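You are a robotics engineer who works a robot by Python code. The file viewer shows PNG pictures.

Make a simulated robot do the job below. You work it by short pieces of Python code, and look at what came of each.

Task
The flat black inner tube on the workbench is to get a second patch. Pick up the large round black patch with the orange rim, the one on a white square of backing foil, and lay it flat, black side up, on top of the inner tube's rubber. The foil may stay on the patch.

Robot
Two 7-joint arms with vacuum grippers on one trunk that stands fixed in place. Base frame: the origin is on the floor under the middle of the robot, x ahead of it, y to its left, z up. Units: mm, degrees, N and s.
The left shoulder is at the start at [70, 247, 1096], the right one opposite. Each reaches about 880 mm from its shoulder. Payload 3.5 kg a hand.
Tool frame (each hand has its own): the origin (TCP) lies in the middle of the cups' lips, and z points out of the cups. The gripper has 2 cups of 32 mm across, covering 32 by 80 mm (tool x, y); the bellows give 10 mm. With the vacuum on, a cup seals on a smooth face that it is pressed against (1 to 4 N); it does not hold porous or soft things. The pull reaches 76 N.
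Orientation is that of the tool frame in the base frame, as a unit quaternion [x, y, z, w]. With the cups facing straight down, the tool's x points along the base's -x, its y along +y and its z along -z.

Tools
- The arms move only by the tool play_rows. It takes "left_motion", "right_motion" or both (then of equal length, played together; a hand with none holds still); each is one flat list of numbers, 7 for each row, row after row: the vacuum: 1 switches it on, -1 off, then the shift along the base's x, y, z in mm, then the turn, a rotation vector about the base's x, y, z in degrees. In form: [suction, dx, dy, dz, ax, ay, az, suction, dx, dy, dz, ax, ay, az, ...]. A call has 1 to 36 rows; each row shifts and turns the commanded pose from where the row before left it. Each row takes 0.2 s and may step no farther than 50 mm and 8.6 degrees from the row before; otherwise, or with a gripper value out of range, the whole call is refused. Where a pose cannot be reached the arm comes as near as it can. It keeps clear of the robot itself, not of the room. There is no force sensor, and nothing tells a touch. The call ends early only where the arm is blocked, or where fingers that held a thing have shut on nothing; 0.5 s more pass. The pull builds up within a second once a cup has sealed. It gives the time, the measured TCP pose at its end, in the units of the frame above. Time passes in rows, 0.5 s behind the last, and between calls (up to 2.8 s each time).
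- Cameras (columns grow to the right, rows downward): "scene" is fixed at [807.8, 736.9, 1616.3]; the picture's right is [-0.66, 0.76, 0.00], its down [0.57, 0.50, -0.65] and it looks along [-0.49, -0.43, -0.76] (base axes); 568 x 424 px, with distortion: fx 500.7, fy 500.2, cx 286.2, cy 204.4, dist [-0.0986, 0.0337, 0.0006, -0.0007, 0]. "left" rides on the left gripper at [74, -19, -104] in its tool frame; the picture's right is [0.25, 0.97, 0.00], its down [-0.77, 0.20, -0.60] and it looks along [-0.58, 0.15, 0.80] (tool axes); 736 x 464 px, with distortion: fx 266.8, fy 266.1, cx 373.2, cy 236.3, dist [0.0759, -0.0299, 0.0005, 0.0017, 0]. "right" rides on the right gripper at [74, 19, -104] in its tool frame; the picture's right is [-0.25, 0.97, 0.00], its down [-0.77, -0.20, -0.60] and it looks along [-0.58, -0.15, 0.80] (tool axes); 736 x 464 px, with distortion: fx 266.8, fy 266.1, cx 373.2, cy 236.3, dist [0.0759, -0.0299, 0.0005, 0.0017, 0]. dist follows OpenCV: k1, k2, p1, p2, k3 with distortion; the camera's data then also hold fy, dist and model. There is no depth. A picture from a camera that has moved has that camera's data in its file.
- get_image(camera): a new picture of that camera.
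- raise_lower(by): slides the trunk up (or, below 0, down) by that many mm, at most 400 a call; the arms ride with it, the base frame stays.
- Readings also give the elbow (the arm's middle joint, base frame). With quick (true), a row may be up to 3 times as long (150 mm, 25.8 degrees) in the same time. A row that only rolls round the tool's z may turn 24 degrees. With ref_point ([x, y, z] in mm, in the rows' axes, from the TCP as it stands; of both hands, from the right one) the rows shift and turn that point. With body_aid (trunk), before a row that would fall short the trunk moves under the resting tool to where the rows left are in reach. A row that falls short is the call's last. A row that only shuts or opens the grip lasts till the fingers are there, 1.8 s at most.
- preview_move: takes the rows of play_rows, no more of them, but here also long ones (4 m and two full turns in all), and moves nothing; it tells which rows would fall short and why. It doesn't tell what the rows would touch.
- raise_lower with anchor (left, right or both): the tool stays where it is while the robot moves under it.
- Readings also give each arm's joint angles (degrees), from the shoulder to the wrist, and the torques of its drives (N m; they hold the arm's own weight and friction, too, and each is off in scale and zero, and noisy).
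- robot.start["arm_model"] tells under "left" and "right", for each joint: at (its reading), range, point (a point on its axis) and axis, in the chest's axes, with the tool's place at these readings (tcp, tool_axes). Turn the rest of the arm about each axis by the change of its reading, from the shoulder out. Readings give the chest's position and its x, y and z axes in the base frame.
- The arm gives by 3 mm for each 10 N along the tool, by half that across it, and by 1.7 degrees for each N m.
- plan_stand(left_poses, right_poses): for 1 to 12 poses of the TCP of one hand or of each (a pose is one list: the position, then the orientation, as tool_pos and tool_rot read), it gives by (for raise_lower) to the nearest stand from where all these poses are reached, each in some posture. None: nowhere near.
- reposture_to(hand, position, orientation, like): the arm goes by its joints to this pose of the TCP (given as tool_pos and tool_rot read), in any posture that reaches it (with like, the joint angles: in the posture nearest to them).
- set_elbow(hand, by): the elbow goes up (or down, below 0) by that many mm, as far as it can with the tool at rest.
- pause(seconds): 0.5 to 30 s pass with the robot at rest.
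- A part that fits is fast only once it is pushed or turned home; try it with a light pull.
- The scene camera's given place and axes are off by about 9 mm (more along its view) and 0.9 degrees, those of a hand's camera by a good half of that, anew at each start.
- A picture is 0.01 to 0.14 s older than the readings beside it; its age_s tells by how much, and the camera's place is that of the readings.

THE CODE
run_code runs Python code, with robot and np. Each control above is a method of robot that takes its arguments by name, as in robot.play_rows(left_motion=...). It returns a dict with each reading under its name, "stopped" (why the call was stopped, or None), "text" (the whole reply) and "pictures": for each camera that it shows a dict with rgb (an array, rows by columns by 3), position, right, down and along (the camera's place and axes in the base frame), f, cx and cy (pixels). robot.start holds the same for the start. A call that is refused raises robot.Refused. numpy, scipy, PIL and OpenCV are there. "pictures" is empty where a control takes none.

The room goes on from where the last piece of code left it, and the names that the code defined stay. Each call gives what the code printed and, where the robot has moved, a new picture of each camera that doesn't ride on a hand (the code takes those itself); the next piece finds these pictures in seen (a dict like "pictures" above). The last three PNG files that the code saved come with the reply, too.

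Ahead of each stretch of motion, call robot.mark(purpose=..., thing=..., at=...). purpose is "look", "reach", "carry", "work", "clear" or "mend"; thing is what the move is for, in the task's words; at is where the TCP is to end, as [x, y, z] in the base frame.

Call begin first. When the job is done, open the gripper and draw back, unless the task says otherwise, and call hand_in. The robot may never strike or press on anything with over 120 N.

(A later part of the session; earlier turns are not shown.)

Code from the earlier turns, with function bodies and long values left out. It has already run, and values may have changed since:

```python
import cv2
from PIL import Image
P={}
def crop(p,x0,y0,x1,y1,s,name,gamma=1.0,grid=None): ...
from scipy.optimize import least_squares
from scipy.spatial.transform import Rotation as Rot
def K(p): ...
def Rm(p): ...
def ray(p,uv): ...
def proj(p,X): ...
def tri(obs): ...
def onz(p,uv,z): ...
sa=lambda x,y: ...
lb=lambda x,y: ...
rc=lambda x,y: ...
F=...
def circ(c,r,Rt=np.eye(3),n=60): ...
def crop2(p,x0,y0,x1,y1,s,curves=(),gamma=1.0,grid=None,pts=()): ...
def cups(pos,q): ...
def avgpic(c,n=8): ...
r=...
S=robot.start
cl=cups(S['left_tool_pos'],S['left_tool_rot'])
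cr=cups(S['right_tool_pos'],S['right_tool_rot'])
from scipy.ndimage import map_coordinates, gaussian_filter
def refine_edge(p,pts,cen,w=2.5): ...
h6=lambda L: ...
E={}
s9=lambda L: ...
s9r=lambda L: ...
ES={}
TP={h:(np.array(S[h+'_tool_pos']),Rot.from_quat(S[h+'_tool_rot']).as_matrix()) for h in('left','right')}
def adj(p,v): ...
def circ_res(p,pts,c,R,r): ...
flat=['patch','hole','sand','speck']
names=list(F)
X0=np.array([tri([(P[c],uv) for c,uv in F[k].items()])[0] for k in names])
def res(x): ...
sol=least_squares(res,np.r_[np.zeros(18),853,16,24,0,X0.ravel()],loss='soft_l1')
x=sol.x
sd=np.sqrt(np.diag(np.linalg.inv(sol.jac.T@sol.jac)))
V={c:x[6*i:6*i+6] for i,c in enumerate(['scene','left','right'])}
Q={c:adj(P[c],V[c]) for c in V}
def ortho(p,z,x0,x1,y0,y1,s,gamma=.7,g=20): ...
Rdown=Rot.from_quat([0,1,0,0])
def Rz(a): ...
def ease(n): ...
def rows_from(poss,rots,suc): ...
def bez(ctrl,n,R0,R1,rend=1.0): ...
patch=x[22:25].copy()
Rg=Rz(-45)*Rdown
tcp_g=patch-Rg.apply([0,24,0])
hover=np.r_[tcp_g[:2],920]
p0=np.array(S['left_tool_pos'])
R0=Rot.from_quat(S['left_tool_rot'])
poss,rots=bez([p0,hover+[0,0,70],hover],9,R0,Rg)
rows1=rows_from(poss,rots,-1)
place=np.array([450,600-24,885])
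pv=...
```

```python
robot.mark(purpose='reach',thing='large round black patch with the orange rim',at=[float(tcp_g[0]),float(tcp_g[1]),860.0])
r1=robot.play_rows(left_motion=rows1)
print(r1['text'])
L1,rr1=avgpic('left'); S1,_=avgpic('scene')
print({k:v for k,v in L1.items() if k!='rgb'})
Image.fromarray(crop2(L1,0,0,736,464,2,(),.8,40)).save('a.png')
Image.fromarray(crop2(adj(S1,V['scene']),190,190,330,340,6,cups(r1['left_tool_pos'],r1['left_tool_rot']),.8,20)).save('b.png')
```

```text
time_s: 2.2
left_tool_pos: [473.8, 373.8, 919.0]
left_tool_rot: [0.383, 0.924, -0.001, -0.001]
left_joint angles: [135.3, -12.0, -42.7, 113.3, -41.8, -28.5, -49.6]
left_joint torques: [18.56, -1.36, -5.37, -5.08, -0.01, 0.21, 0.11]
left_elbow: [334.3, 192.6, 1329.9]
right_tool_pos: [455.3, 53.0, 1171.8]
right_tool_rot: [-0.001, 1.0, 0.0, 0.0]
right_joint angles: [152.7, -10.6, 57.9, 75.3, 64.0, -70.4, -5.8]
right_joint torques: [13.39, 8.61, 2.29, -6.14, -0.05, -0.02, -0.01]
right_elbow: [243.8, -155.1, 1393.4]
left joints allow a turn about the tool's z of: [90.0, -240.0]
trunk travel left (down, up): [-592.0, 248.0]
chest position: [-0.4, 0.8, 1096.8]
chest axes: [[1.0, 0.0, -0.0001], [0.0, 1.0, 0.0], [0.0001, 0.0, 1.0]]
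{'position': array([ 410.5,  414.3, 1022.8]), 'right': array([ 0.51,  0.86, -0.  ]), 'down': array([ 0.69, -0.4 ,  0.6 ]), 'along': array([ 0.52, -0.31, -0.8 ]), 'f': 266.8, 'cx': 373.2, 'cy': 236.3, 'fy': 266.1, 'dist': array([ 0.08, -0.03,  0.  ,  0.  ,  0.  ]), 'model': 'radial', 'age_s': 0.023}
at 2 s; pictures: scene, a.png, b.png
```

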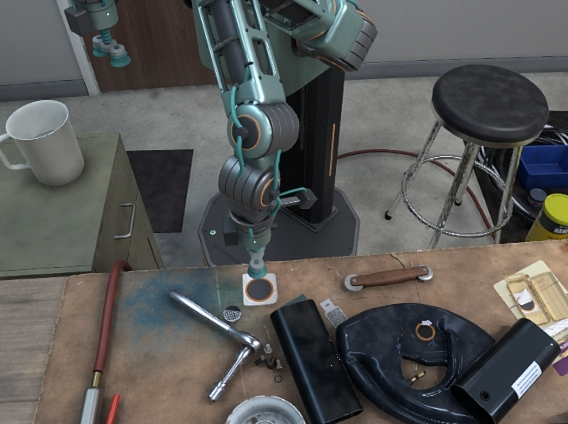

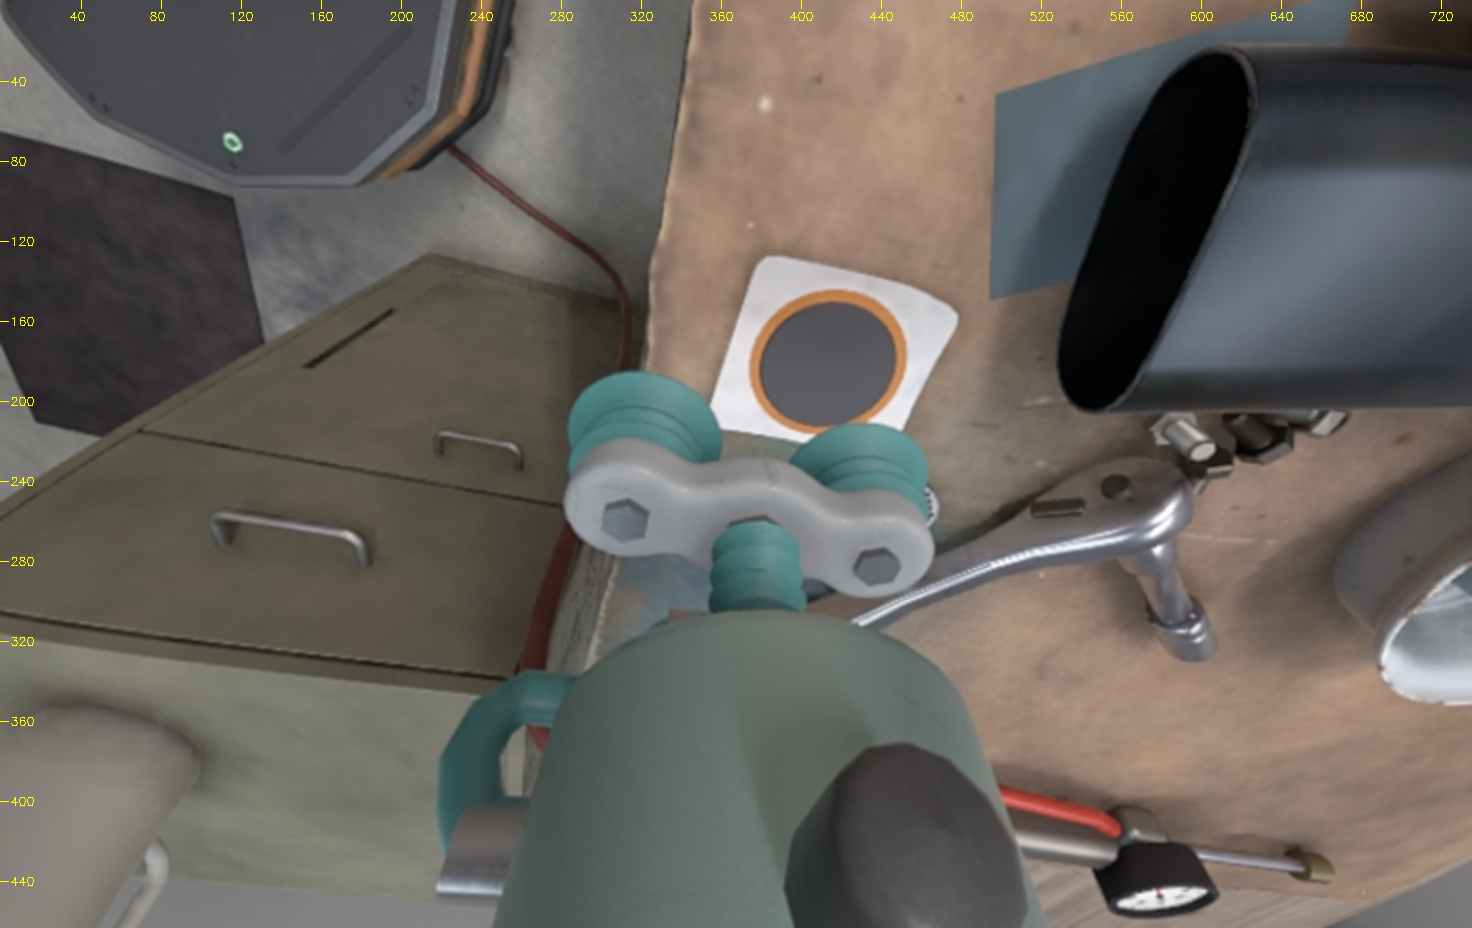

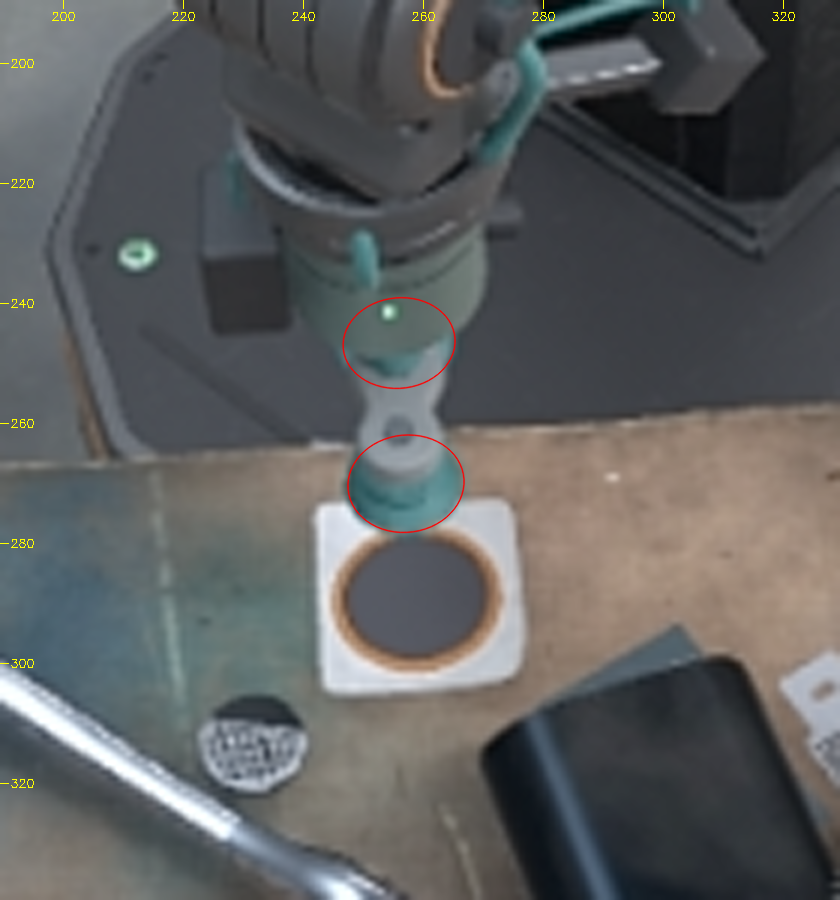

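```python
views={'s0':('scene',P['scene']),'l0':('left',P['left']),'r0':('right',P['right']),'l1':('left',L1)}
def ring_edge(p,c,r0,r1,n=48,skip=None):
    im=p['rgb'].astype(float); o=im[...,0]-im[...,2]; out=[]
    lum=im@[.3,.59,.11]
    for a in np.linspace(0,2*np.pi,n,endpoint=False):
        rr=np.linspace(r0,r1,120); uv=proj(p,c+np.c_[rr*np.cos(a),rr*np.sin(a),0*rr])
        v=map_coordinates(o,[uv[:,1],uv[:,0]],order=3)
        if v.max()<30 or v.min()<-25: continue
        w=np.clip(v-.6*v.max(),0,None); out.append((uv*w[:,None]).sum(0)/w.sum())
    return np.array(out)
RING={k:ring_edge(adj(p,V[c]),patch,16,29) for k,(c,p) in views.items()}
def blob(p,uv,w=4,ch=None):
    x0,y0=int(round(uv[0])),int(round(uv[1])); a=p['rgb'][y0-w:y0+w+1,x0-w:x0+w+1].astype(float).mean(2)
    a=np.clip(a-(np.median(a)+a.max())/2,0,None); yy,xx=np.mgrid[-w:w+1,-w:w+1]
    return (x0+(a*xx).sum()/a.sum(),y0+(a*yy).sum()/a.sum())
m={'scene':'s0','left':'l0','right':'r0'}
G={k:{m[c]:uv for c,uv in o.items()} for k,o in F.items() if k!='patch'}
G['speck']={'s0':blob(P['scene'],F['speck']['scene'],3),'l0':blob(P['left'],F['speck']['left'],3),'l1':blob(L1,(382.3,51.3),6)}
G['sand']['l1']=(497.7,47)
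G['sand2']={'l1':(494.3,149.5),'l0':lb(296,388),'r0':rc(784,208)}
G['led']={'s0':blob(P['scene'],(212.5,232),6),'l1':blob(L1,(116,70.5),8)}
G['c_tr']['l1']=(381,125.5); G['c_br']['l1']=(480.5,157)
print(G['speck'],G['led'],{k:len(v) for k,v in RING.items()})
s6=lambda L:[(190+x/6-.5,190+y/6-.5) for x,y in L]
ES1=refine_edge(S1,s6([(348,465),(345,490),(358,517),(400,533),(445,517),(461,488),(457,462)]),np.array([256.7,270]),1)
flat=['hole','sand','sand2','speck']
def run_ba(views,G,extra=()):
    names=list(G); vk=[k for k in views if views[k][0]!='scene']
    X0=np.array([tri([(adj(views[v][1],V[views[v][0]]),uv) for v,uv in G[k].items()])[0] for k in names])
    nv=6*len(vk)
    def cams(x):
        Vv={c:x[6*i:6*i+6] for i,c in enumerate(['scene','left','right'])}
        return Vv,{k:adj(p,Vv[c]+(x[26+6*vk.index(k):32+6*vk.index(k)] if k in vk else 0)) for k,(c,p) in views.items()}
    nom={}
    for h,sg in(('left',-1),('right',1)):
        q=dict(P[h]); q['position']=np.array([74.,19*sg,-104]); al=-q['position']/np.linalg.norm(q['position'])
        Rr=Rm(P[h])@TP[h][1]; q['right'],q['down'],q['along']=Rr; nom[h]=q
    def res(x):
        Vv,Q=cams(x)
        r=[x[:6]/[4,4,8,.55,.55,.55],x[6:12]/[2.5,2.5,4.5,.3,.3,.3],x[12:18]/[2.5,2.5,4.5,.3,.3,.3]]
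        zt,rc_,sp,lz=x[18:22]; r.append([(rc_-16)/.3,(sp-24)/.3,(lz+.5)/.5,(x[24]-zt-1.5)/1])
        r.append((x[26:26+nv].reshape(-1,6)/[.5,.5,.5,.08,.08,.08]).ravel())
        X=x[26+nv:].reshape(-1,3)
        for k,Xk in zip(names,X):
            for v,uv in G[k].items(): r.append((proj(Q[v],Xk)[0]-uv)/(0.3 if k in('small','speck','hole','rivet','screw','led') else 1.))
            if k in flat or k.startswith('t_'): r.append([(Xk[2]-zt)/.8])
        for v,pts in RING.items(): r.append(circ_res(Q[v],pts[::2],x[22:25],np.eye(3),x[25])/.6)
        for (h,s),pts in E.items(): r.append(circ_res(adj(nom[h],Vv[h]),pts,np.array([0,s*sp,lz]),np.eye(3),rc_)/.8)
        for (h,s),pts in ES.items(): r.append(circ_res(Q['s0'],pts,TP[h][0]+TP[h][1]@[0,s*sp,lz],TP[h][1],rc_)/1.)
        R1=Rot.from_quat(r1['left_tool_rot']).as_matrix()
        r.append(circ_res(Q['s0'],ES1,np.array(r1['left_tool_pos'])+R1@[0,sp,lz],R1,rc_)/1.)
        return np.concatenate(r)
    sol=least_squares(res,np.r_[V['scene'],V['left'],V['right'],862,16,24,0,patch,23,np.zeros(nv),X0.ravel()],loss='soft_l1',x_scale='jac')
    x=sol.x; sd=np.sqrt(np.diag(np.linalg.inv(sol.jac.T@sol.jac)))
    print(sol.cost,len(sol.fun)); print(x[:18].reshape(3,6),x[18:26],sd[18:26]); print(x[26:26+nv].reshape(-1,6))
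    for k,Xk in zip(names,x[26+nv:].reshape(-1,3)): print(k,Xk)
    return x,cams(x)
x2,(V2,Q2)=run_ba(views,G)
print('raw l0-l1',tri([(views[v][1],G['speck'][v]) for v in('l0','l1')]))
Image.fromarray(np.hstack([ortho(Q2[v],x2[24],410,560,320,470,3,.9) for v in('s0','l0','l1')])).save('a.png')
```

```text
{'s0': (np.float64(291.632328990228), np.float64(269.0)), 'l0': (np.float64(295.97238999137187), np.float64(112.45498993385102)), 'l1': (np.float64(382.0858168556613), np.float64(51.49871787566243))} {'s0': (np.float64(212.70463903376339), np.float64(232.52090767682313)), 'l1': (np.float64(115.97774545211342), np.float64(70.18114633493848))} {'s0': 48, 'l0': 48, 'r0': 48, 'l1': 40}
20.408526370503164 294
[[-4.9  -1.04  5.01 -0.35 -0.08 -0.63]
 [-1.85  1.37  7.61 -0.31 -0.11 -0.1 ]
 [ 3.61  1.71  1.04  0.3  -0.25 -0.22]] [861.47  16.56  24.24  -0.49 491.79 393.32 862.7   22.84] [1.19 0.15 0.16 0.49 0.57 0.51 1.06 0.11]
[[-0.12 -0.24 -0.03 -0.04  0.    0.  ]
 [ 0.11  0.12 -0.01  0.02 -0.01 -0.03]
 [-0.22  0.21 -0.1   0.01 -0.   -0.01]]
c_tl [488.91 350.01 864.97]
c_tr [450.36 393.15 865.89]
c_br [494.3  434.04 866.38]
c_bl [534.02 395.96 865.85]
disc [557.11 391.2  864.76]
rivet [379.33 513.51 878.26]
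hole [439.79 501.85 861.46]
sand [449.42 456.22 861.39]
speck [423.06 409.26 861.57]
small [380.17 657.25 869.06]
valve [449.58 694.05 886.61]
screw [438.93 779.69 915.26]
label1 [400.57 804.04 911.29]
label2 [338.52 815.39 905.78]
sand2 [496.43 442.66 861.62]
led [ 180.74 -142.38  273.  ]
raw l0-l1 (array([418.17, 412.14, 874.85]), [np.float64(1.4974549621283324), np.float64(1.4974549621282622)])
at 2 s; pictures: a.png
```

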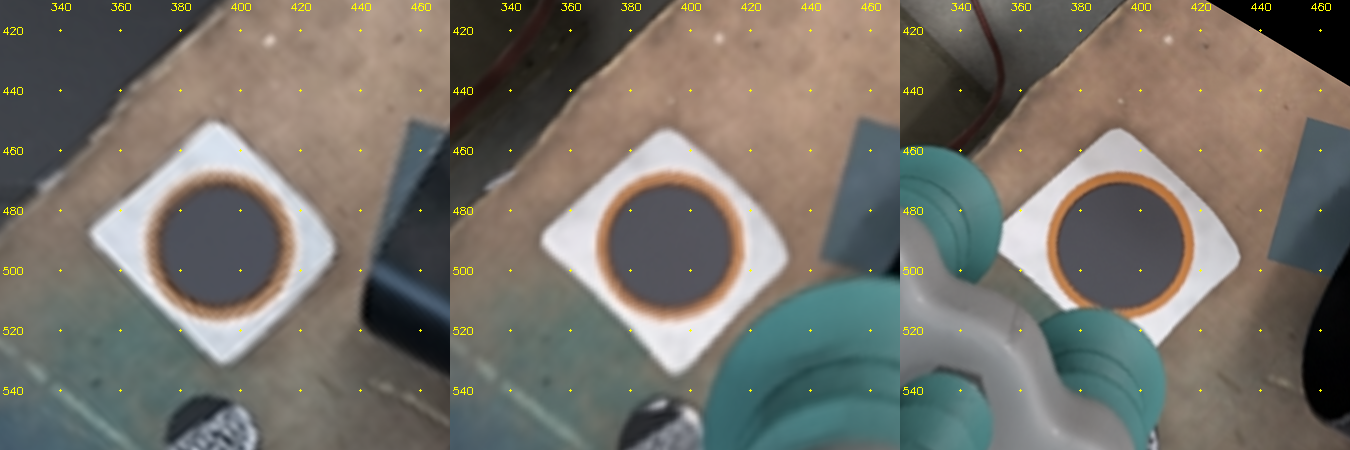

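```python
V=V2; patch=x2[22:25].copy(); ZT=x2[18]
d=np.array([0.3,1.6,-59.5]); e=np.diff(ease(6))
rows=[]
for i,k in enumerate(e): rows+=[1 if i>=5 else -1,*(d*k),0,0,0]
rows+=[1,0,0,0,0,0,0]
robot.mark(purpose='reach',thing='large round black patch with the orange rim',at=[474.8,376.3,859.5])
r2=robot.play_rows(left_motion=[float(v) for v in rows])
print(r2['text'])
L2,_=avgpic('left'); S2,_=avgpic('scene')
Image.fromarray(crop2(L2,240,120,560,340,4,(),.8,20)).save('a.png')
Image.fromarray(crop2(S2,190,200,330,340,6,(),.8,20)).save('b.png')
```

```text
time_s: 3.8
left_tool_pos: [476.8, 377.5, 861.3]
left_tool_rot: [0.383, 0.924, 0.004, 0.001]
left_joint angles: [127.7, -10.9, -41.3, 112.9, -40.3, -20.3, -49.8]
left_joint torques: [16.09, -0.28, -3.86, -3.03, 0.04, 0.1, 0.06]
left_elbow: [366.6, 200.0, 1294.1]
right_tool_pos: [454.7, 52.5, 1172.0]
right_tool_rot: [-0.001, 1.0, 0.0, 0.0]
right_joint angles: [152.6, -10.6, 57.9, 75.3, 64.0, -70.3, -5.8]
right_joint torques: [13.26, 9.31, 1.99, -5.96, 0.02, 0.02, -0.02]
right_elbow: [242.7, -155.8, 1396.6]
left joints allow a turn about the tool's z of: [130.0, -240.0]
trunk travel left (down, up): [-592.0, 248.0]
chest position: [0.5, -0.6, 1096.8]
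chest axes: [[1.0, 0.0, 0.0005], [0.0, 1.0, 0.0005], [-0.0005, -0.0005, 1.0]]
at 4 s; pictures: scene, a.png, b.png
```

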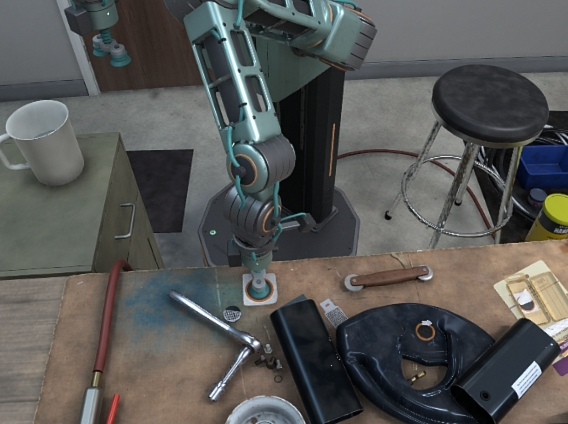

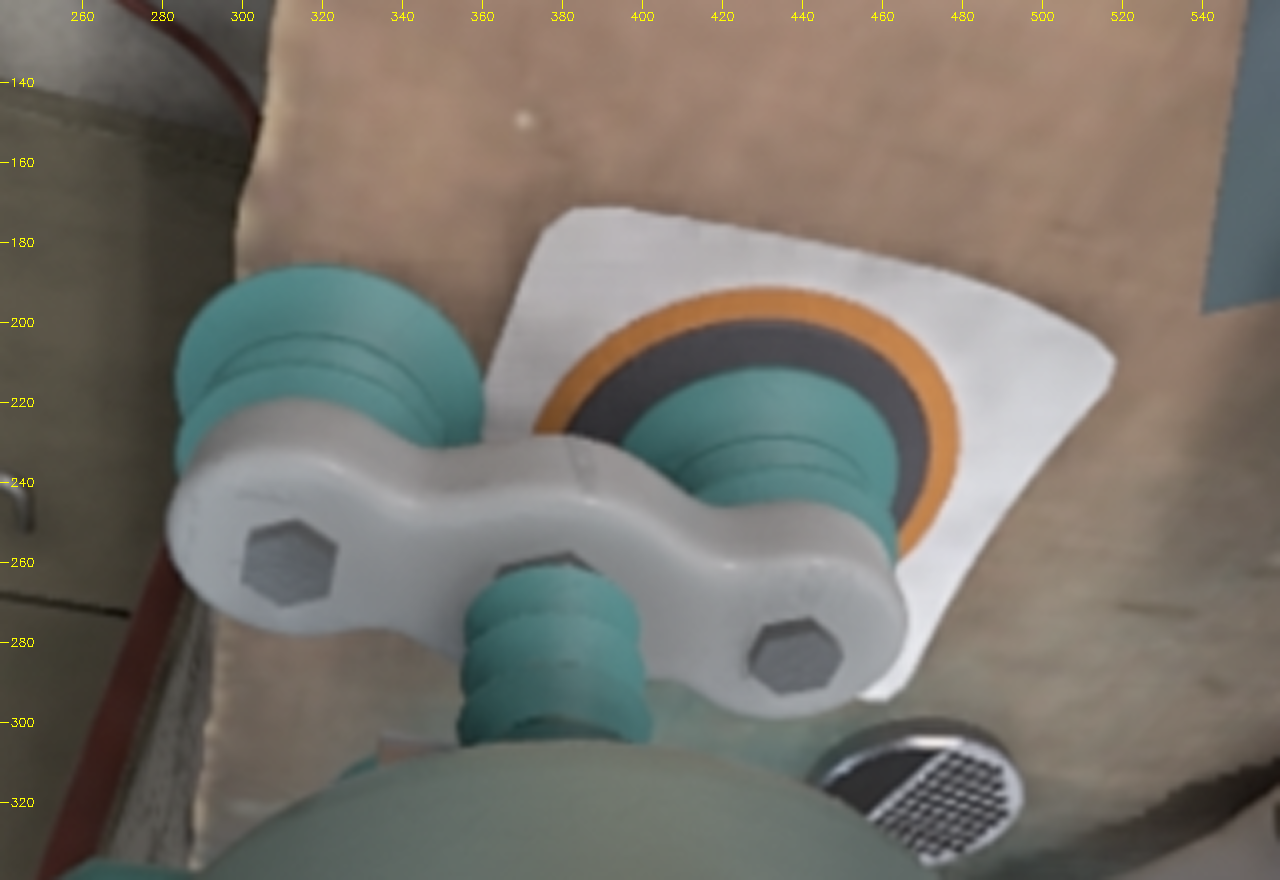

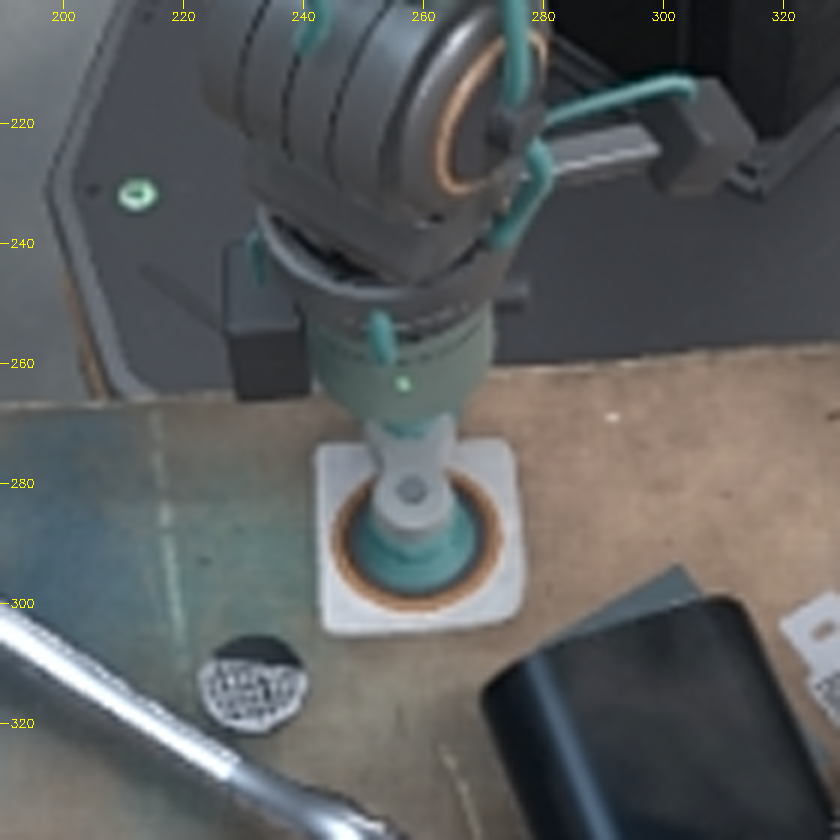

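```python
def orthof(p,zf,x0,x1,y0,y1,s):
    xs=np.arange(x0,x1,1/s); ys=np.arange(y0,y1,1/s)
    XX,YY=np.meshgrid(xs,ys,indexing='ij'); ZZ=zf(XX,YY) if callable(zf) else np.full(XX.shape,float(zf))
    uv=fproj(p,np.stack([XX,YY,ZZ],-1)).astype(np.float32)
    return cv2.remap(p['rgb'].astype(np.float32),uv[...,0],uv[...,1],cv2.INTER_CUBIC)
def fproj(p,X):
    c=(X-p['position'])@Rm(p).T; a=c[...,0]/c[...,2]; b=c[...,1]/c[...,2]
    k1,k2,p1,p2,k3=p['dist']; r2=a*a+b*b; f=1+k1*r2+k2*r2*r2
    return np.stack([p['f']*(a*f+2*p1*a*b+p2*(r2+2*a*a))+p['cx'],p['fy']*(b*f+p1*(r2+2*b*b)+2*p2*a*b)+p['cy']],-1)
def enh(a,x0,y0,s,sig=25,gain=7,g=20):
    a=a.astype(float); b=np.minimum(a,130); h=b-gaussian_filter(b,(sig,sig,0))
    o=np.clip(110+gain*h,0,255).astype(np.uint8).copy()
    for xx in range((x0//g+1)*g,int(x0+a.shape[0]/s),g):
        Y=int((xx-x0)*s); cv2.putText(o,str(xx),(2,Y+4),0,.35,(255,255,0),1)
        for yy in range((y0//g+1)*g,int(y0+a.shape[1]/s),g): cv2.circle(o,(int((yy-y0)*s),Y),1,(255,255,0),-1)
    for yy in range((y0//g+1)*g,int(y0+a.shape[1]/s),g): cv2.putText(o,str(yy),(int((yy-y0)*s)-10,10),0,.35,(255,255,0),1)
    return o
Sa=dict(Q2['s0']); Sa['rgb']=(P['scene']['rgb']+S1['rgb']+S2['rgb'])/3
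Image.fromarray(np.hstack([enh(orthof(p,885,340,530,530,700,4),340,530,4) for p in(Sa,Q2['l0'])])).save('a.png')
print(tri([(Q2['l1'],(621,27)),(Q2['l0'],lb(411,354))]), tri([(Q2['l1'],(621,27)),(Q2['s0'],sa(400,238))]))
```

```text
(array([458.21, 487.08, 889.47]), [np.float64(1.9228775217961784), np.float64(1.9228775217961336)]) (array([461.78, 484.35, 891.25]), [np.float64(3.1105303739684595), np.float64(3.110530373968463)])
at 4 s; pictures: a.png
```

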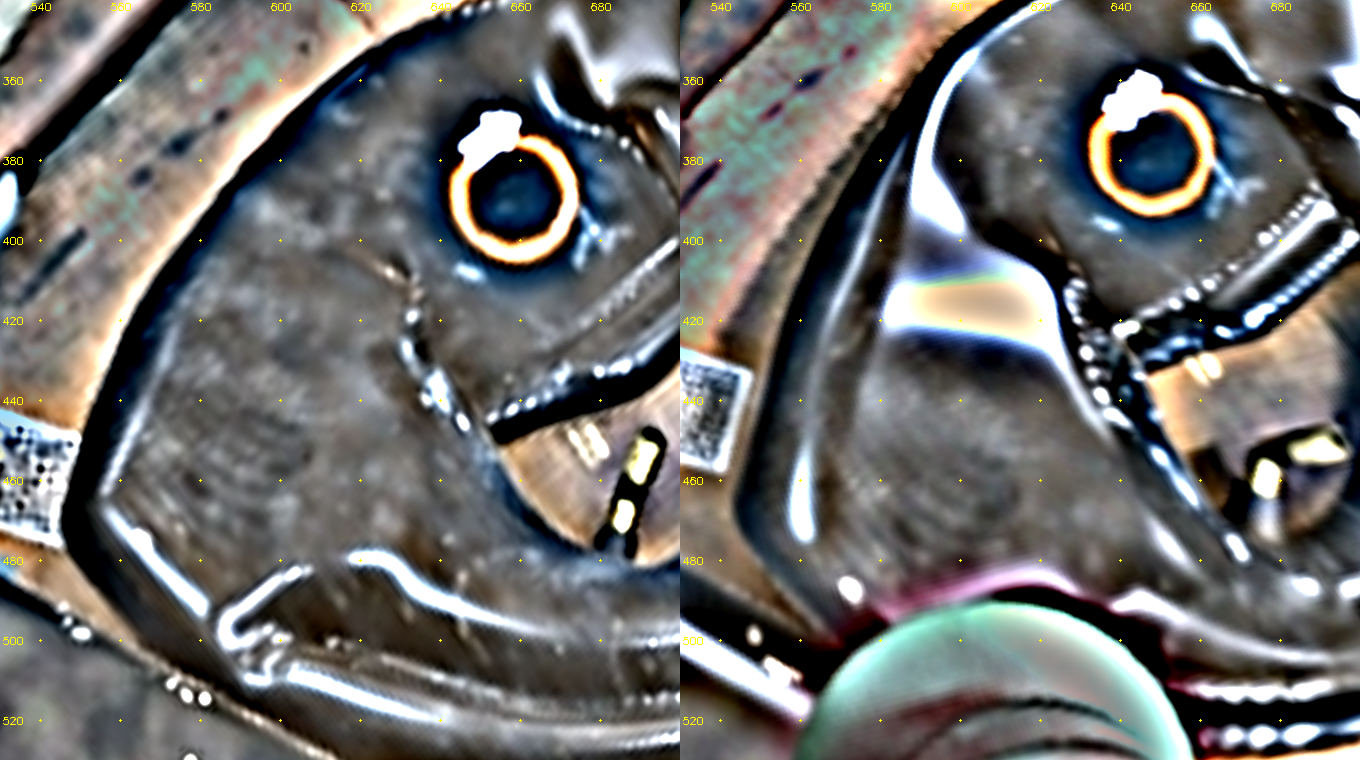

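```python
cmd=hover+d
mid=np.array([460,480,945.])
poss,rots=bez([cmd,cmd+[0,0,70],mid+[8,-70,0],mid],9,Rg,Rdown)
# keep the turn for after lift-off
u=np.array([0,0,.03,.16,.33,.51,.69,.85,.96,1]); rots=[Rz(45*k)*Rg for k in u]
rows=rows_from(poss,rots,1); print(np.array(rows).reshape(-1,7), poss)
robot.mark(purpose='carry',thing='large round black patch onto the inner tube',at=[455.,578.,896.])
r3=robot.play_rows(left_motion=rows); cmd=mid.copy()
print(r3['text'])
L3,_=avgpic('left',16); S3,_=avgpic('scene')
Image.fromarray(crop2(L3,0,0,736,464,2,(),.8,40)).save('a.png')
Image.fromarray(crop2(S3,210,200,480,424,4,(),.8,20)).save('b.png')
```

```text
[[ 1.   -0.01  0.05  4.75  0.    0.    0.  ]
 [ 1.   -0.18  0.83 13.64  0.    0.    1.35]
 [ 1.   -0.82  4.04 20.49  0.    0.    5.85]
 [ 1.   -2.25 12.18 22.28  0.    0.    7.65]
 [ 1.   -3.64 22.28 14.97  0.    0.    8.1 ]
 [ 1.   -3.55 24.63  6.12  0.    0.    8.1 ]
 [ 1.   -2.68 20.68  1.86  0.    0.    7.2 ]
 [ 1.   -1.63 13.56  0.37  0.    0.    4.95]
 [ 1.   -0.54  4.72  0.02  0.    0.    1.8 ]] [[475.3  377.03 860.5 ]
 [475.29 377.09 865.25]
 [475.11 377.92 878.88]
 [474.29 381.96 899.38]
 [472.04 394.13 921.65]
 [468.4  416.41 936.62]
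 [464.85 441.04 942.74]
 [462.17 461.72 944.6 ]
 [460.54 475.28 944.98]
 [460.   480.   945.  ]]
time_s: 5.9
left_tool_pos: [460.7, 481.1, 943.0]
left_tool_rot: [0.001, 1.0, 0.0, -0.001]
left_joint angles: [138.3, 1.7, -47.6, 106.8, -35.7, -35.6, -17.4]
left_joint torques: [15.6, -3.53, -4.27, -4.83, -0.06, 0.09, 0.03]
left_elbow: [321.0, 282.4, 1343.9]
right_tool_pos: [455.3, 53.3, 1171.7]
right_tool_rot: [-0.001, 1.0, 0.0, -0.001]
right_joint angles: [152.7, -10.6, 57.9, 75.3, 64.0, -70.4, -5.8]
right_joint torques: [14.25, 8.06, 2.05, -6.39, 0.02, -0.09, -0.1]
right_elbow: [241.0, -152.7, 1395.5]
left joints allow a turn about the tool's z of: [170.0, -210.0]
trunk travel left (down, up): [-592.0, 248.0]
chest position: [-0.3, -0.8, 1097.2]
chest axes: [[1.0, 0.0, -0.0002], [0.0, 1.0, -0.0003], [0.0002, 0.0003, 1.0]]
at 6 s; pictures: scene, a.png, b.png
```

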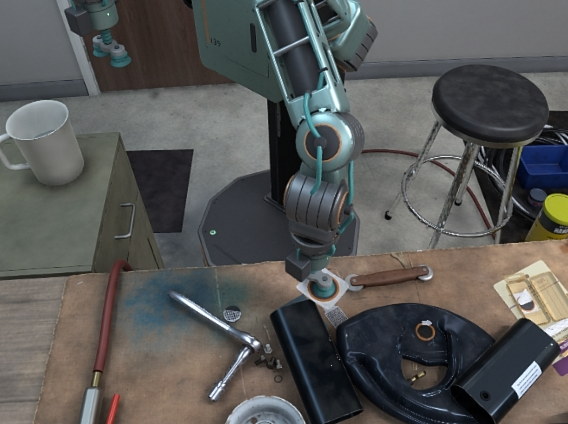

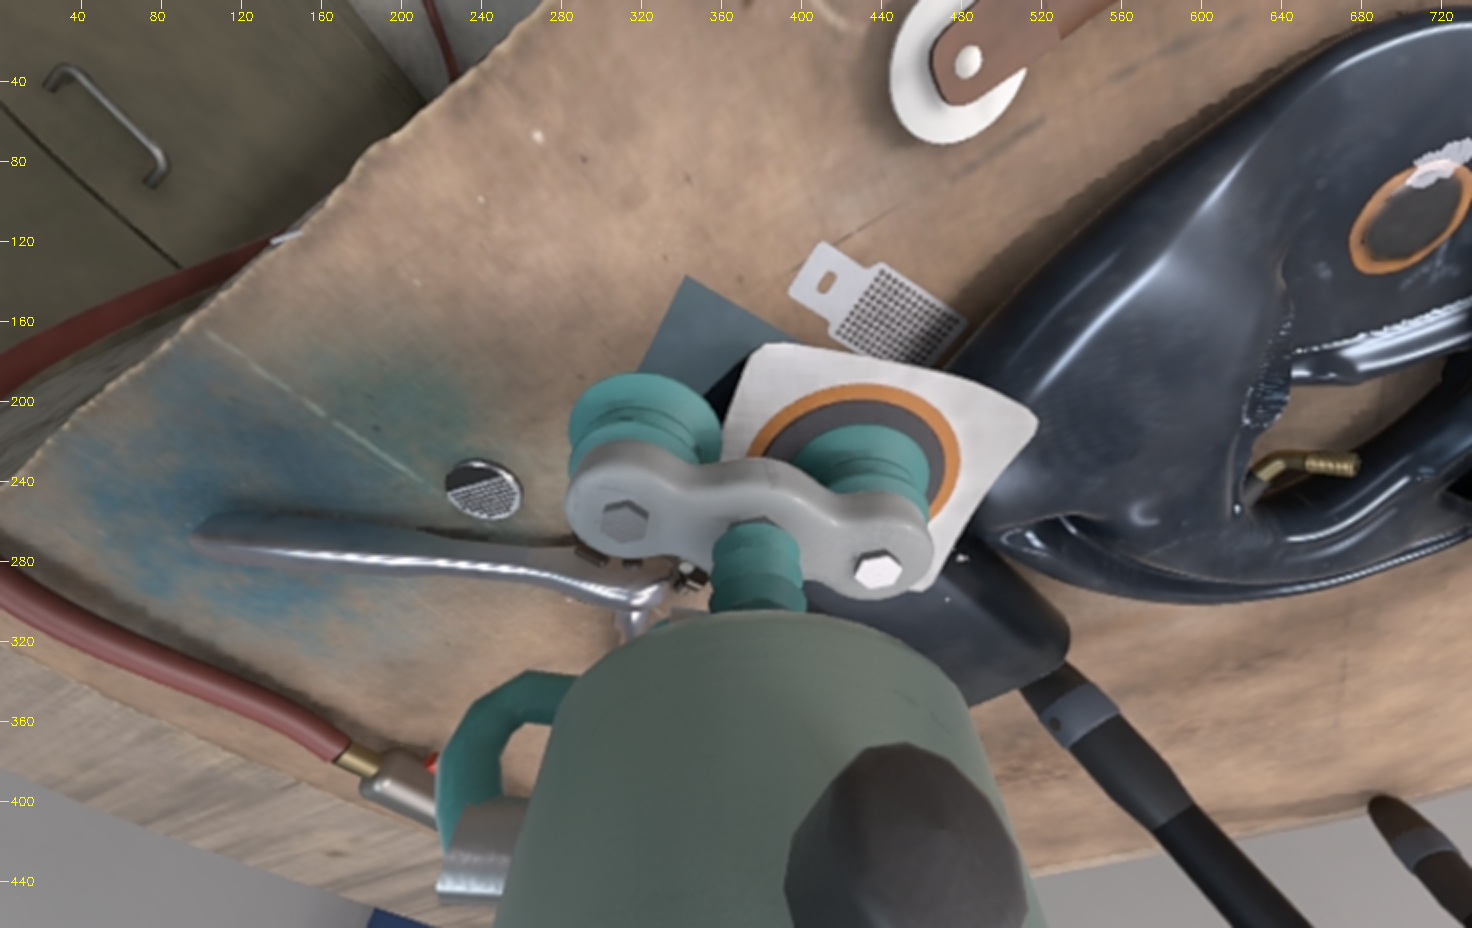

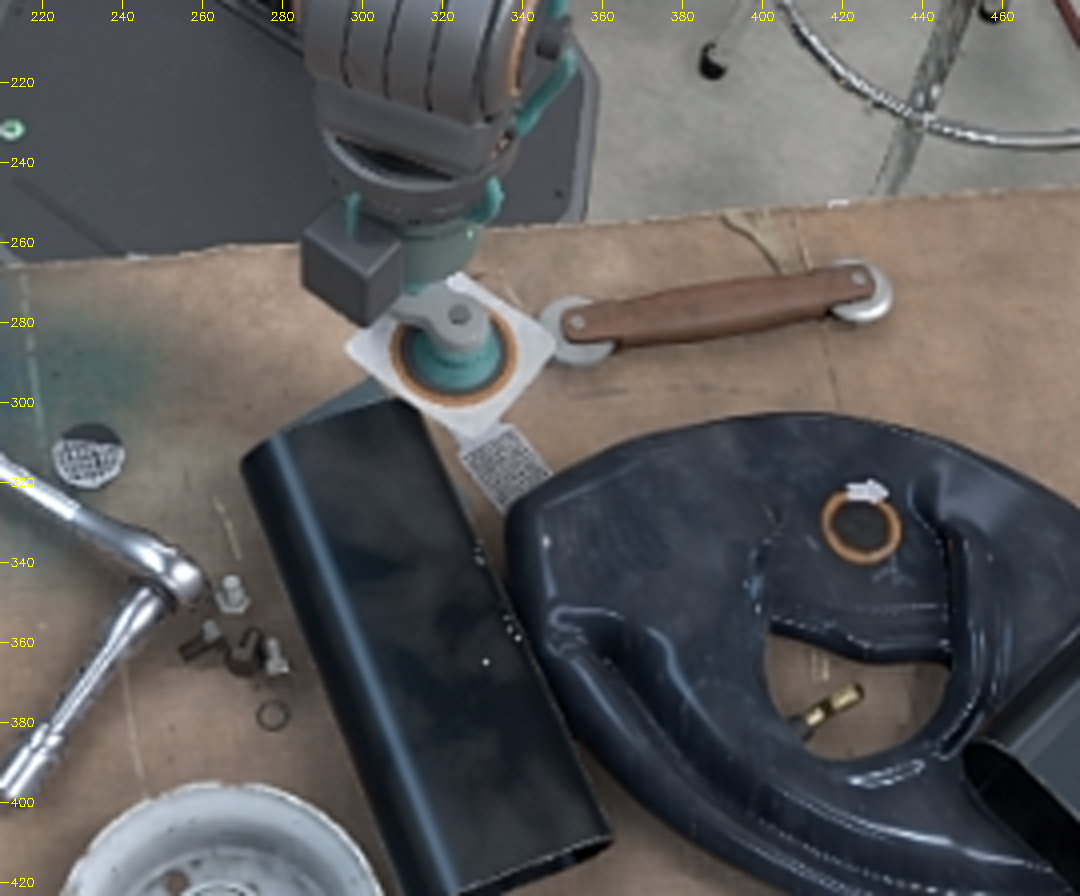

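```python
views['l2']=('left',L2); views['l3']=('left',L3)
G['speck']['l2']=blob(L2,(370.3,149.5),6); G['speck']['l3']=blob(L3,(268.5,67.5),6)
G['sand2']['l2']=(539.7,198.2)
G['sand']['l3']=(342.5,136.7); G['hole']['l3']=(413,140.7); G['rivet']['l3']=blob(L3,(483.7,30.5),10)
G['small']['l3']=(705,108.7)
x3,(V3,Q3)=run_ba(views,{k:({v:u for v,u in o.items() if not(k=='small' and v=='l3')}) for k,o in G.items()})
V=V3
Sa=dict(Q3['s0']); Sa['rgb']=(P['scene']['rgb']+S1['rgb']+S2['rgb'])/3
Image.fromarray(np.hstack([enh(orthof(p,894,380,530,540,670,4),380,540,4,20,8) for p in(Sa,Q3['l0'],Q3['l3'])])).save('a.png')
Image.fromarray(crop2(L3,460,60,700,310,5,(),.6,20)).save('b.png')
```

```text
140.68393893034434 318
[[-3.98  0.17  5.94 -0.45 -0.01 -0.61]
 [-1.72  1.26  7.4  -0.25 -0.05 -0.  ]
 [ 3.57  1.7   0.9   0.31 -0.27 -0.21]] [861.54  16.58  24.26  -0.5  491.56 393.07 863.09  22.82] [1.11 0.15 0.16 0.49 0.54 0.51 1.01 0.1 ]
[[ -0.09  -0.46   0.05  -0.07   0.01  -0.02]
 [  0.08   0.13  -0.01   0.02  -0.01  -0.03]
 [ -0.46   0.33  -0.14   0.02  -0.01   0.01]
 [  2.74 -24.71  -0.05  -0.02  -0.    -0.04]
 [ -0.74   0.3   -0.08   0.01   0.02   0.06]]
c_tl [488.68 349.81 865.47]
c_tr [450.13 392.88 866.37]
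c_br [493.96 433.75 866.82]
c_bl [533.74 395.76 866.31]
disc [556.82 391.02 865.23]
rivet [379.14 513.13 878.66]
hole [439.79 501.28 861.62]
sand [449.1  455.82 861.53]
speck [422.86 408.86 861.88]
small [379.92 656.58 869.2 ]
valve [449.23 693.43 886.65]
screw [438.53 778.98 915.15]
label1 [400.2  803.24 911.15]
label2 [338.24 814.48 905.64]
sand2 [496.3  444.31 861.06]
led [ 182.43 -141.2   278.49]
at 6 s; pictures: a.png, b.png
```

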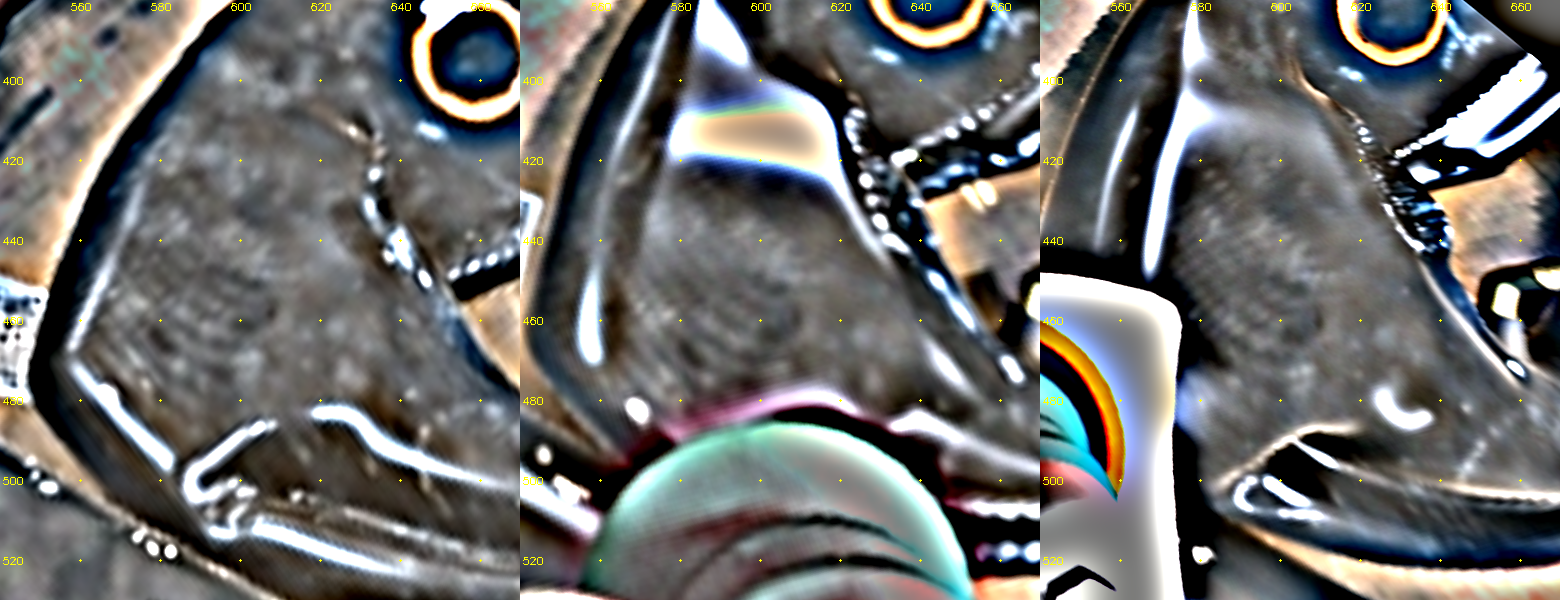

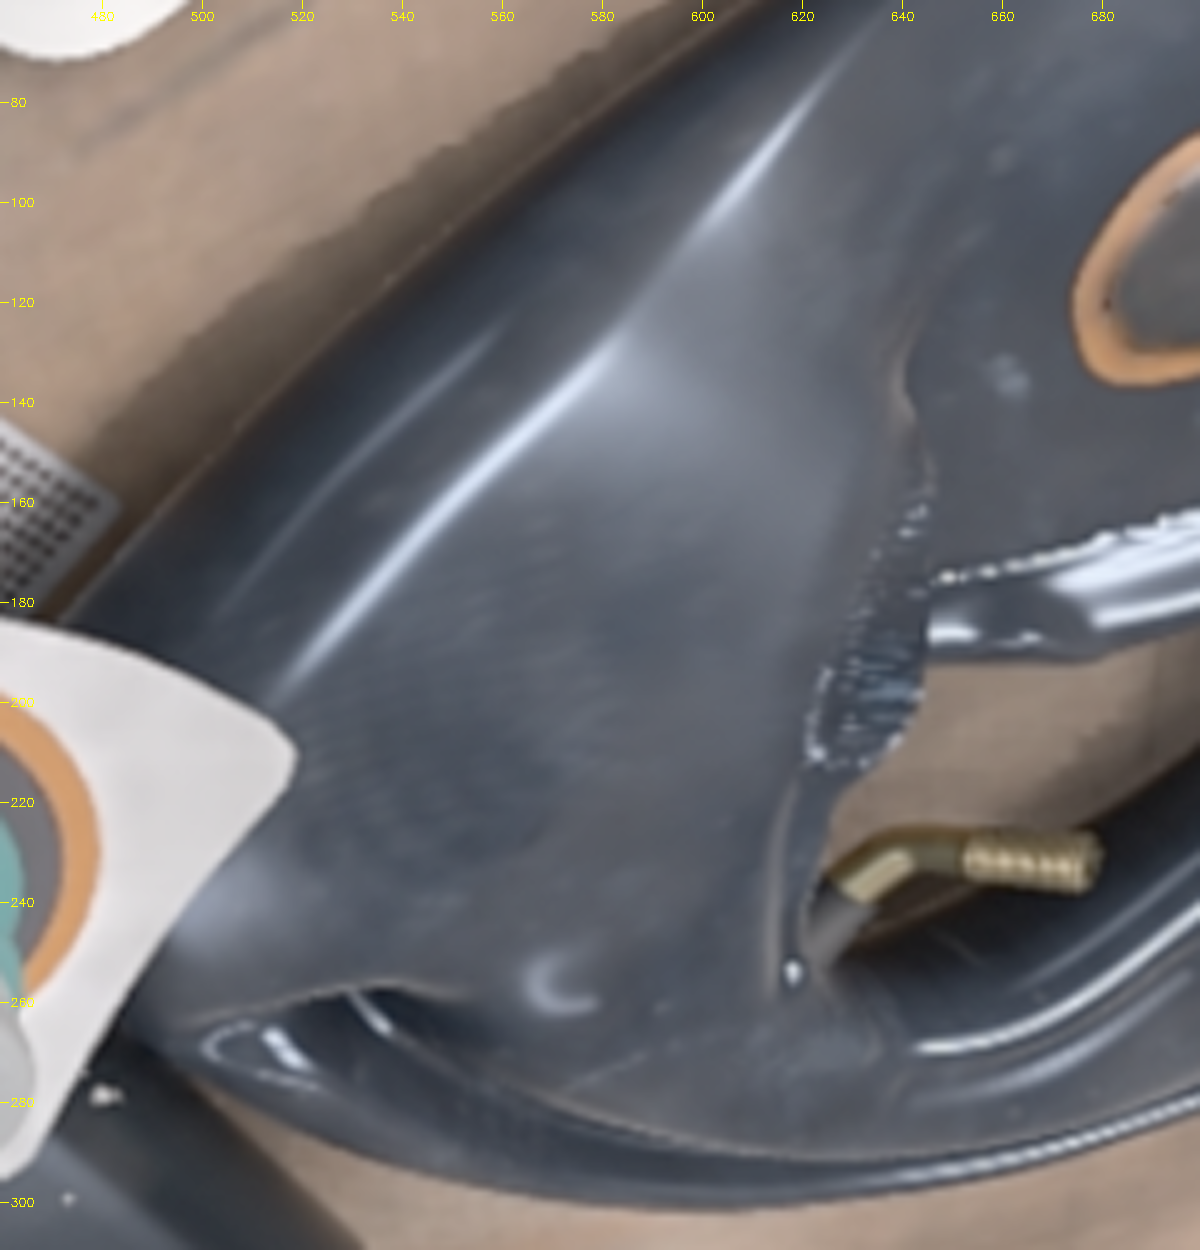

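```python
G['t_speck2']={'l2':G['speck'].pop('l2'),'l1':blob(L1,(375,112),4),'l3':blob(L3,(240.5,99.5),4)}
G['small'].pop('l3')
x3,(V3,Q3)=run_ba(views,G); V=V3
Sa=dict(Q3['s0']); Sa['rgb']=(P['scene']['rgb']+S1['rgb']+S2['rgb'])/3
def tex(p,zf,box,s=2):
    a=np.log(orthof(p,zf,*box,s).mean(2)+5)
    h=gaussian_filter(a,1.0*s)-gaussian_filter(a,3.5*s)
    return h/np.sqrt(gaussian_filter(h*h,4*s)+.003**2)
box=(390,510,550,670); zs=np.arange(872,908,.5); sc=[]
for z in zs:
    T=[tex(p,z,box) for p in(Sa,Q3['l0'],Q3['l3'])]; g=lambda a:gaussian_filter(a,13)
    sc.append([g(T[i]*T[j])/np.sqrt(g(T[i]**2)*g(T[j]**2)) for i,j in((0,1),(0,2),(1,2))])
sc=np.array(sc)
for nm,ss in(('all',sc.mean(1)),('s-l0',sc[:,0]),('s-l3',sc[:,1]),('l0-l3',sc[:,2])):
    print(nm,list(range(570,651,10)))
    for xx in range(410,491,10):
        print(xx,' '.join('%5.1f(%.2f)'%(zs[ss[:,(xx-390)*2,(yy-550)*2].argmax()],ss[:,(xx-390)*2,(yy-550)*2].max()) for yy in range(570,651,10)))
```

```text
22.290600794961424 323
[[-5.67 -0.91  4.46 -0.36 -0.14 -0.61]
 [-1.94  1.48  7.58 -0.36 -0.15 -0.08]
 [ 3.66  1.78  0.99  0.27 -0.23 -0.2 ]] [861.03  16.56  24.25  -0.49 491.55 393.41 862.32  22.86] [1.03 0.14 0.15 0.49 0.48 0.41 0.94 0.1 ]
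[[ 0.   -0.28 -0.04 -0.04  0.01 -0.03]
 [ 0.1   0.11 -0.01  0.02 -0.01 -0.03]
 [-0.29 -0.05 -0.14 -0.01  0.   -0.01]
 [ 0.01  0.11 -0.05  0.   -0.    0.  ]
 [-0.34  0.18  0.11  0.02  0.01  0.04]]
c_tl [488.68 350.08 864.61]
c_tr [450.07 393.22 865.54]
c_br [494.08 434.2  865.97]
c_bl [533.82 396.06 865.45]
disc [556.93 391.3  864.34]
rivet [378.98 513.77 878.26]
hole [439.7  501.91 861.06]
sand [449.   456.35 860.99]
speck [422.71 409.36 861.03]
small [379.82 657.59 868.74]
valve [449.33 694.42 886.26]
screw [438.68 780.16 914.97]
label1 [400.27 804.56 911.02]
label2 [338.13 815.95 905.56]
sand2 [496.22 442.69 861.17]
led [ 180.66 -140.66  274.51]
t_speck2 [443.32 393.38 861.02]
code13:7: RuntimeWarning: invalid value encountered in log
  a=np.log(orthof(p,zf,*box,s).mean(2)+5)
all [570, 580, 590, 600, 610, 620, 630, 640, 650]
410 875.0(0.65) 874.5(0.36) 907.0(nan) 900.0(nan) 893.0(nan) 890.0(nan) 890.0(nan) 890.0(nan) 890.0(nan)
420 877.0(0.73) 877.0(0.37) 907.0(nan) 900.0(nan) 893.0(nan) 890.0(nan) 890.0(nan) 890.0(nan) 890.0(nan)
430 878.0(0.61) 878.5(0.33) 907.0(nan) 900.0(nan) 893.0(nan) 890.0(nan) 890.0(nan) 890.0(nan) 890.0(nan)
440 879.5(0.42) 893.5(0.29) 907.0(nan) 900.0(nan) 893.0(nan) 890.0(nan) 890.0(nan) 890.0(nan) 890.0(nan)
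450 872.5(0.23) 896.0(0.50) 895.5(0.77) 900.5(nan) 893.5(nan) 890.5(nan) 890.5(nan) 890.5(nan) 890.5(nan)
460 895.5(0.25) 896.5(0.60) 896.5(0.82) 896.0(0.87) 895.5(0.89) 895.5(0.90) 895.0(0.75) 895.0(0.19) 901.5(0.11)
470 896.5(0.35) 897.5(0.56) 897.0(0.68) 896.5(0.71) 896.0(0.66) 895.5(0.64) 895.5(0.65) 895.5(0.23) 879.0(0.19)
480 897.0(0.34) 897.5(0.25) 897.0(0.26) 895.5(0.29) 895.0(0.18) 907.0(0.13) 893.0(0.27) 886.5(0.22) 879.5(0.27)
490 872.0(0.32) 875.0(0.22) 875.0(0.19) 894.0(0.25) 894.0(0.04) 907.5(0.12) 889.5(0.11) 885.5(0.41) 882.0(0.50)
s-l0 [570, 580, 590, 600, 610, 620, 630, 640, 650]
410 875.5(0.71) 890.0(0.65) 888.0(0.63) 885.0(0.50) 906.0(0.39) 905.0(0.37) 877.0(0.29) 877.0(0.22) 872.0(0.34)
420 876.5(0.73) 892.0(0.57) 890.5(0.61) 886.5(0.52) 888.0(0.47) 889.0(0.32) 891.0(0.14) 881.5(0.21) 881.5(0.26)
430 896.0(0.70) 894.5(0.62) 892.5(0.66) 891.0(0.58) 891.0(0.56) 907.5(0.22) 907.5(0.10) 873.0(0.06) 873.5(0.14)
440 898.0(0.57) 896.0(0.48) 893.5(0.63) 893.0(0.80) 893.5(0.71) 907.5(0.12) 907.5(0.09) 872.0(-0.07) 907.5(0.14)
450 900.5(0.46) 897.0(0.68) 896.0(0.74) 895.0(0.86) 895.0(0.86) 894.5(0.49) 907.5(0.28) 907.5(0.39) 903.5(0.35)
460 896.5(0.38) 897.0(0.87) 896.5(0.85) 896.0(0.83) 895.5(0.85) 895.5(0.87) 895.5(0.76) 895.0(0.21) 904.0(0.20)
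470 896.5(0.67) 897.0(0.86) 896.5(0.72) 896.5(0.63) 896.0(0.55) 896.0(0.60) 895.5(0.64) 895.0(0.06) 907.5(0.04)
480 897.0(0.60) 897.0(0.47) 886.5(0.30) 887.0(0.42) 887.5(0.40) 889.5(0.35) 891.5(0.27) 885.5(0.11) 905.0(0.21)
490 888.5(0.26) 887.0(0.23) 875.5(0.32) 875.0(0.26) 907.5(0.09) 907.0(0.26) 873.0(0.25) 885.0(0.35) 883.0(0.55)
s-l3 [570, 580, 590, 600, 610, 620, 630, 640, 650]
410 888.0(0.50) 887.0(0.44) 907.0(nan) 900.0(nan) 893.0(nan) 890.0(nan) 890.0(nan) 890.0(nan) 890.0(nan)
420 889.5(0.68) 889.5(0.51) 907.0(nan) 900.0(nan) 893.0(nan) 890.0(nan) 890.0(nan) 890.0(nan) 890.0(nan)
430 890.5(0.67) 891.0(0.61) 907.0(nan) 900.0(nan) 893.0(nan) 890.0(nan) 890.0(nan) 890.0(nan) 890.0(nan)
440 892.5(0.47) 892.5(0.59) 907.0(nan) 900.0(nan) 893.0(nan) 890.0(nan) 890.0(nan) 890.0(nan) 890.0(nan)
450 873.0(0.37) 895.0(0.48) 895.0(0.77) 900.5(nan) 893.5(nan) 890.5(nan) 890.5(nan) 890.5(nan) 890.5(nan)
460 874.0(0.46) 896.5(0.43) 896.5(0.78) 896.0(0.88) 895.5(0.91) 895.5(0.93) 895.5(0.82) 895.5(0.54) 898.5(0.31)
470 875.5(0.46) 897.5(0.44) 897.0(0.75) 896.5(0.89) 896.0(0.87) 895.5(0.75) 895.5(0.72) 896.0(0.72) 872.0(0.36)
480 872.0(0.47) 898.0(0.20) 897.5(0.49) 895.5(0.51) 895.0(0.43) 895.0(0.33) 894.0(0.36) 896.5(0.54) 896.0(0.55)
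490 872.0(0.41) 907.5(0.25) 894.0(0.36) 894.0(0.65) 894.0(0.37) 907.5(0.30) 886.5(0.35) 884.0(0.55) 896.5(0.55)
l0-l3 [570, 580, 590, 600, 610, 620, 630, 640, 650]
410 874.5(0.79) 877.0(0.80) 907.0(nan) 900.0(nan) 893.0(nan) 890.0(nan) 890.0(nan) 890.0(nan) 890.0(nan)
420 878.0(0.84) 877.5(0.82) 907.0(nan) 900.0(nan) 893.0(nan) 890.0(nan) 890.0(nan) 890.0(nan) 890.0(nan)
430 878.5(0.78) 878.5(0.74) 907.0(nan) 900.0(nan) 893.0(nan) 890.0(nan) 890.0(nan) 890.0(nan) 890.0(nan)
440 880.5(0.79) 879.0(0.68) 907.0(nan) 900.0(nan) 893.0(nan) 890.0(nan) 890.0(nan) 890.0(nan) 890.0(nan)
450 880.5(0.44) 879.0(0.52) 894.5(0.81) 900.5(nan) 893.5(nan) 890.5(nan) 890.5(nan) 890.5(nan) 890.5(nan)
460 887.5(0.27) 882.5(0.54) 895.5(0.85) 895.0(0.92) 894.5(0.92) 895.0(0.92) 893.5(0.74) 885.5(0.48) 883.5(0.60)
470 884.0(0.37) 883.0(0.46) 895.5(0.59) 894.5(0.67) 894.0(0.60) 894.0(0.61) 893.5(0.65) 883.5(0.41) 881.5(0.58)
480 880.0(0.38) 879.5(0.39) 877.0(0.28) 894.0(0.17) 891.5(0.12) 902.5(0.02) 893.5(0.27) 889.0(0.37) 880.5(0.46)
490 872.0(0.34) 873.0(0.41) 873.0(0.25) 895.0(0.00) 887.0(0.05) 878.5(0.08) 872.0(0.16) 888.0(0.43) 881.5(0.52)
at 6 s; pictures: none, as the robot has not moved
```

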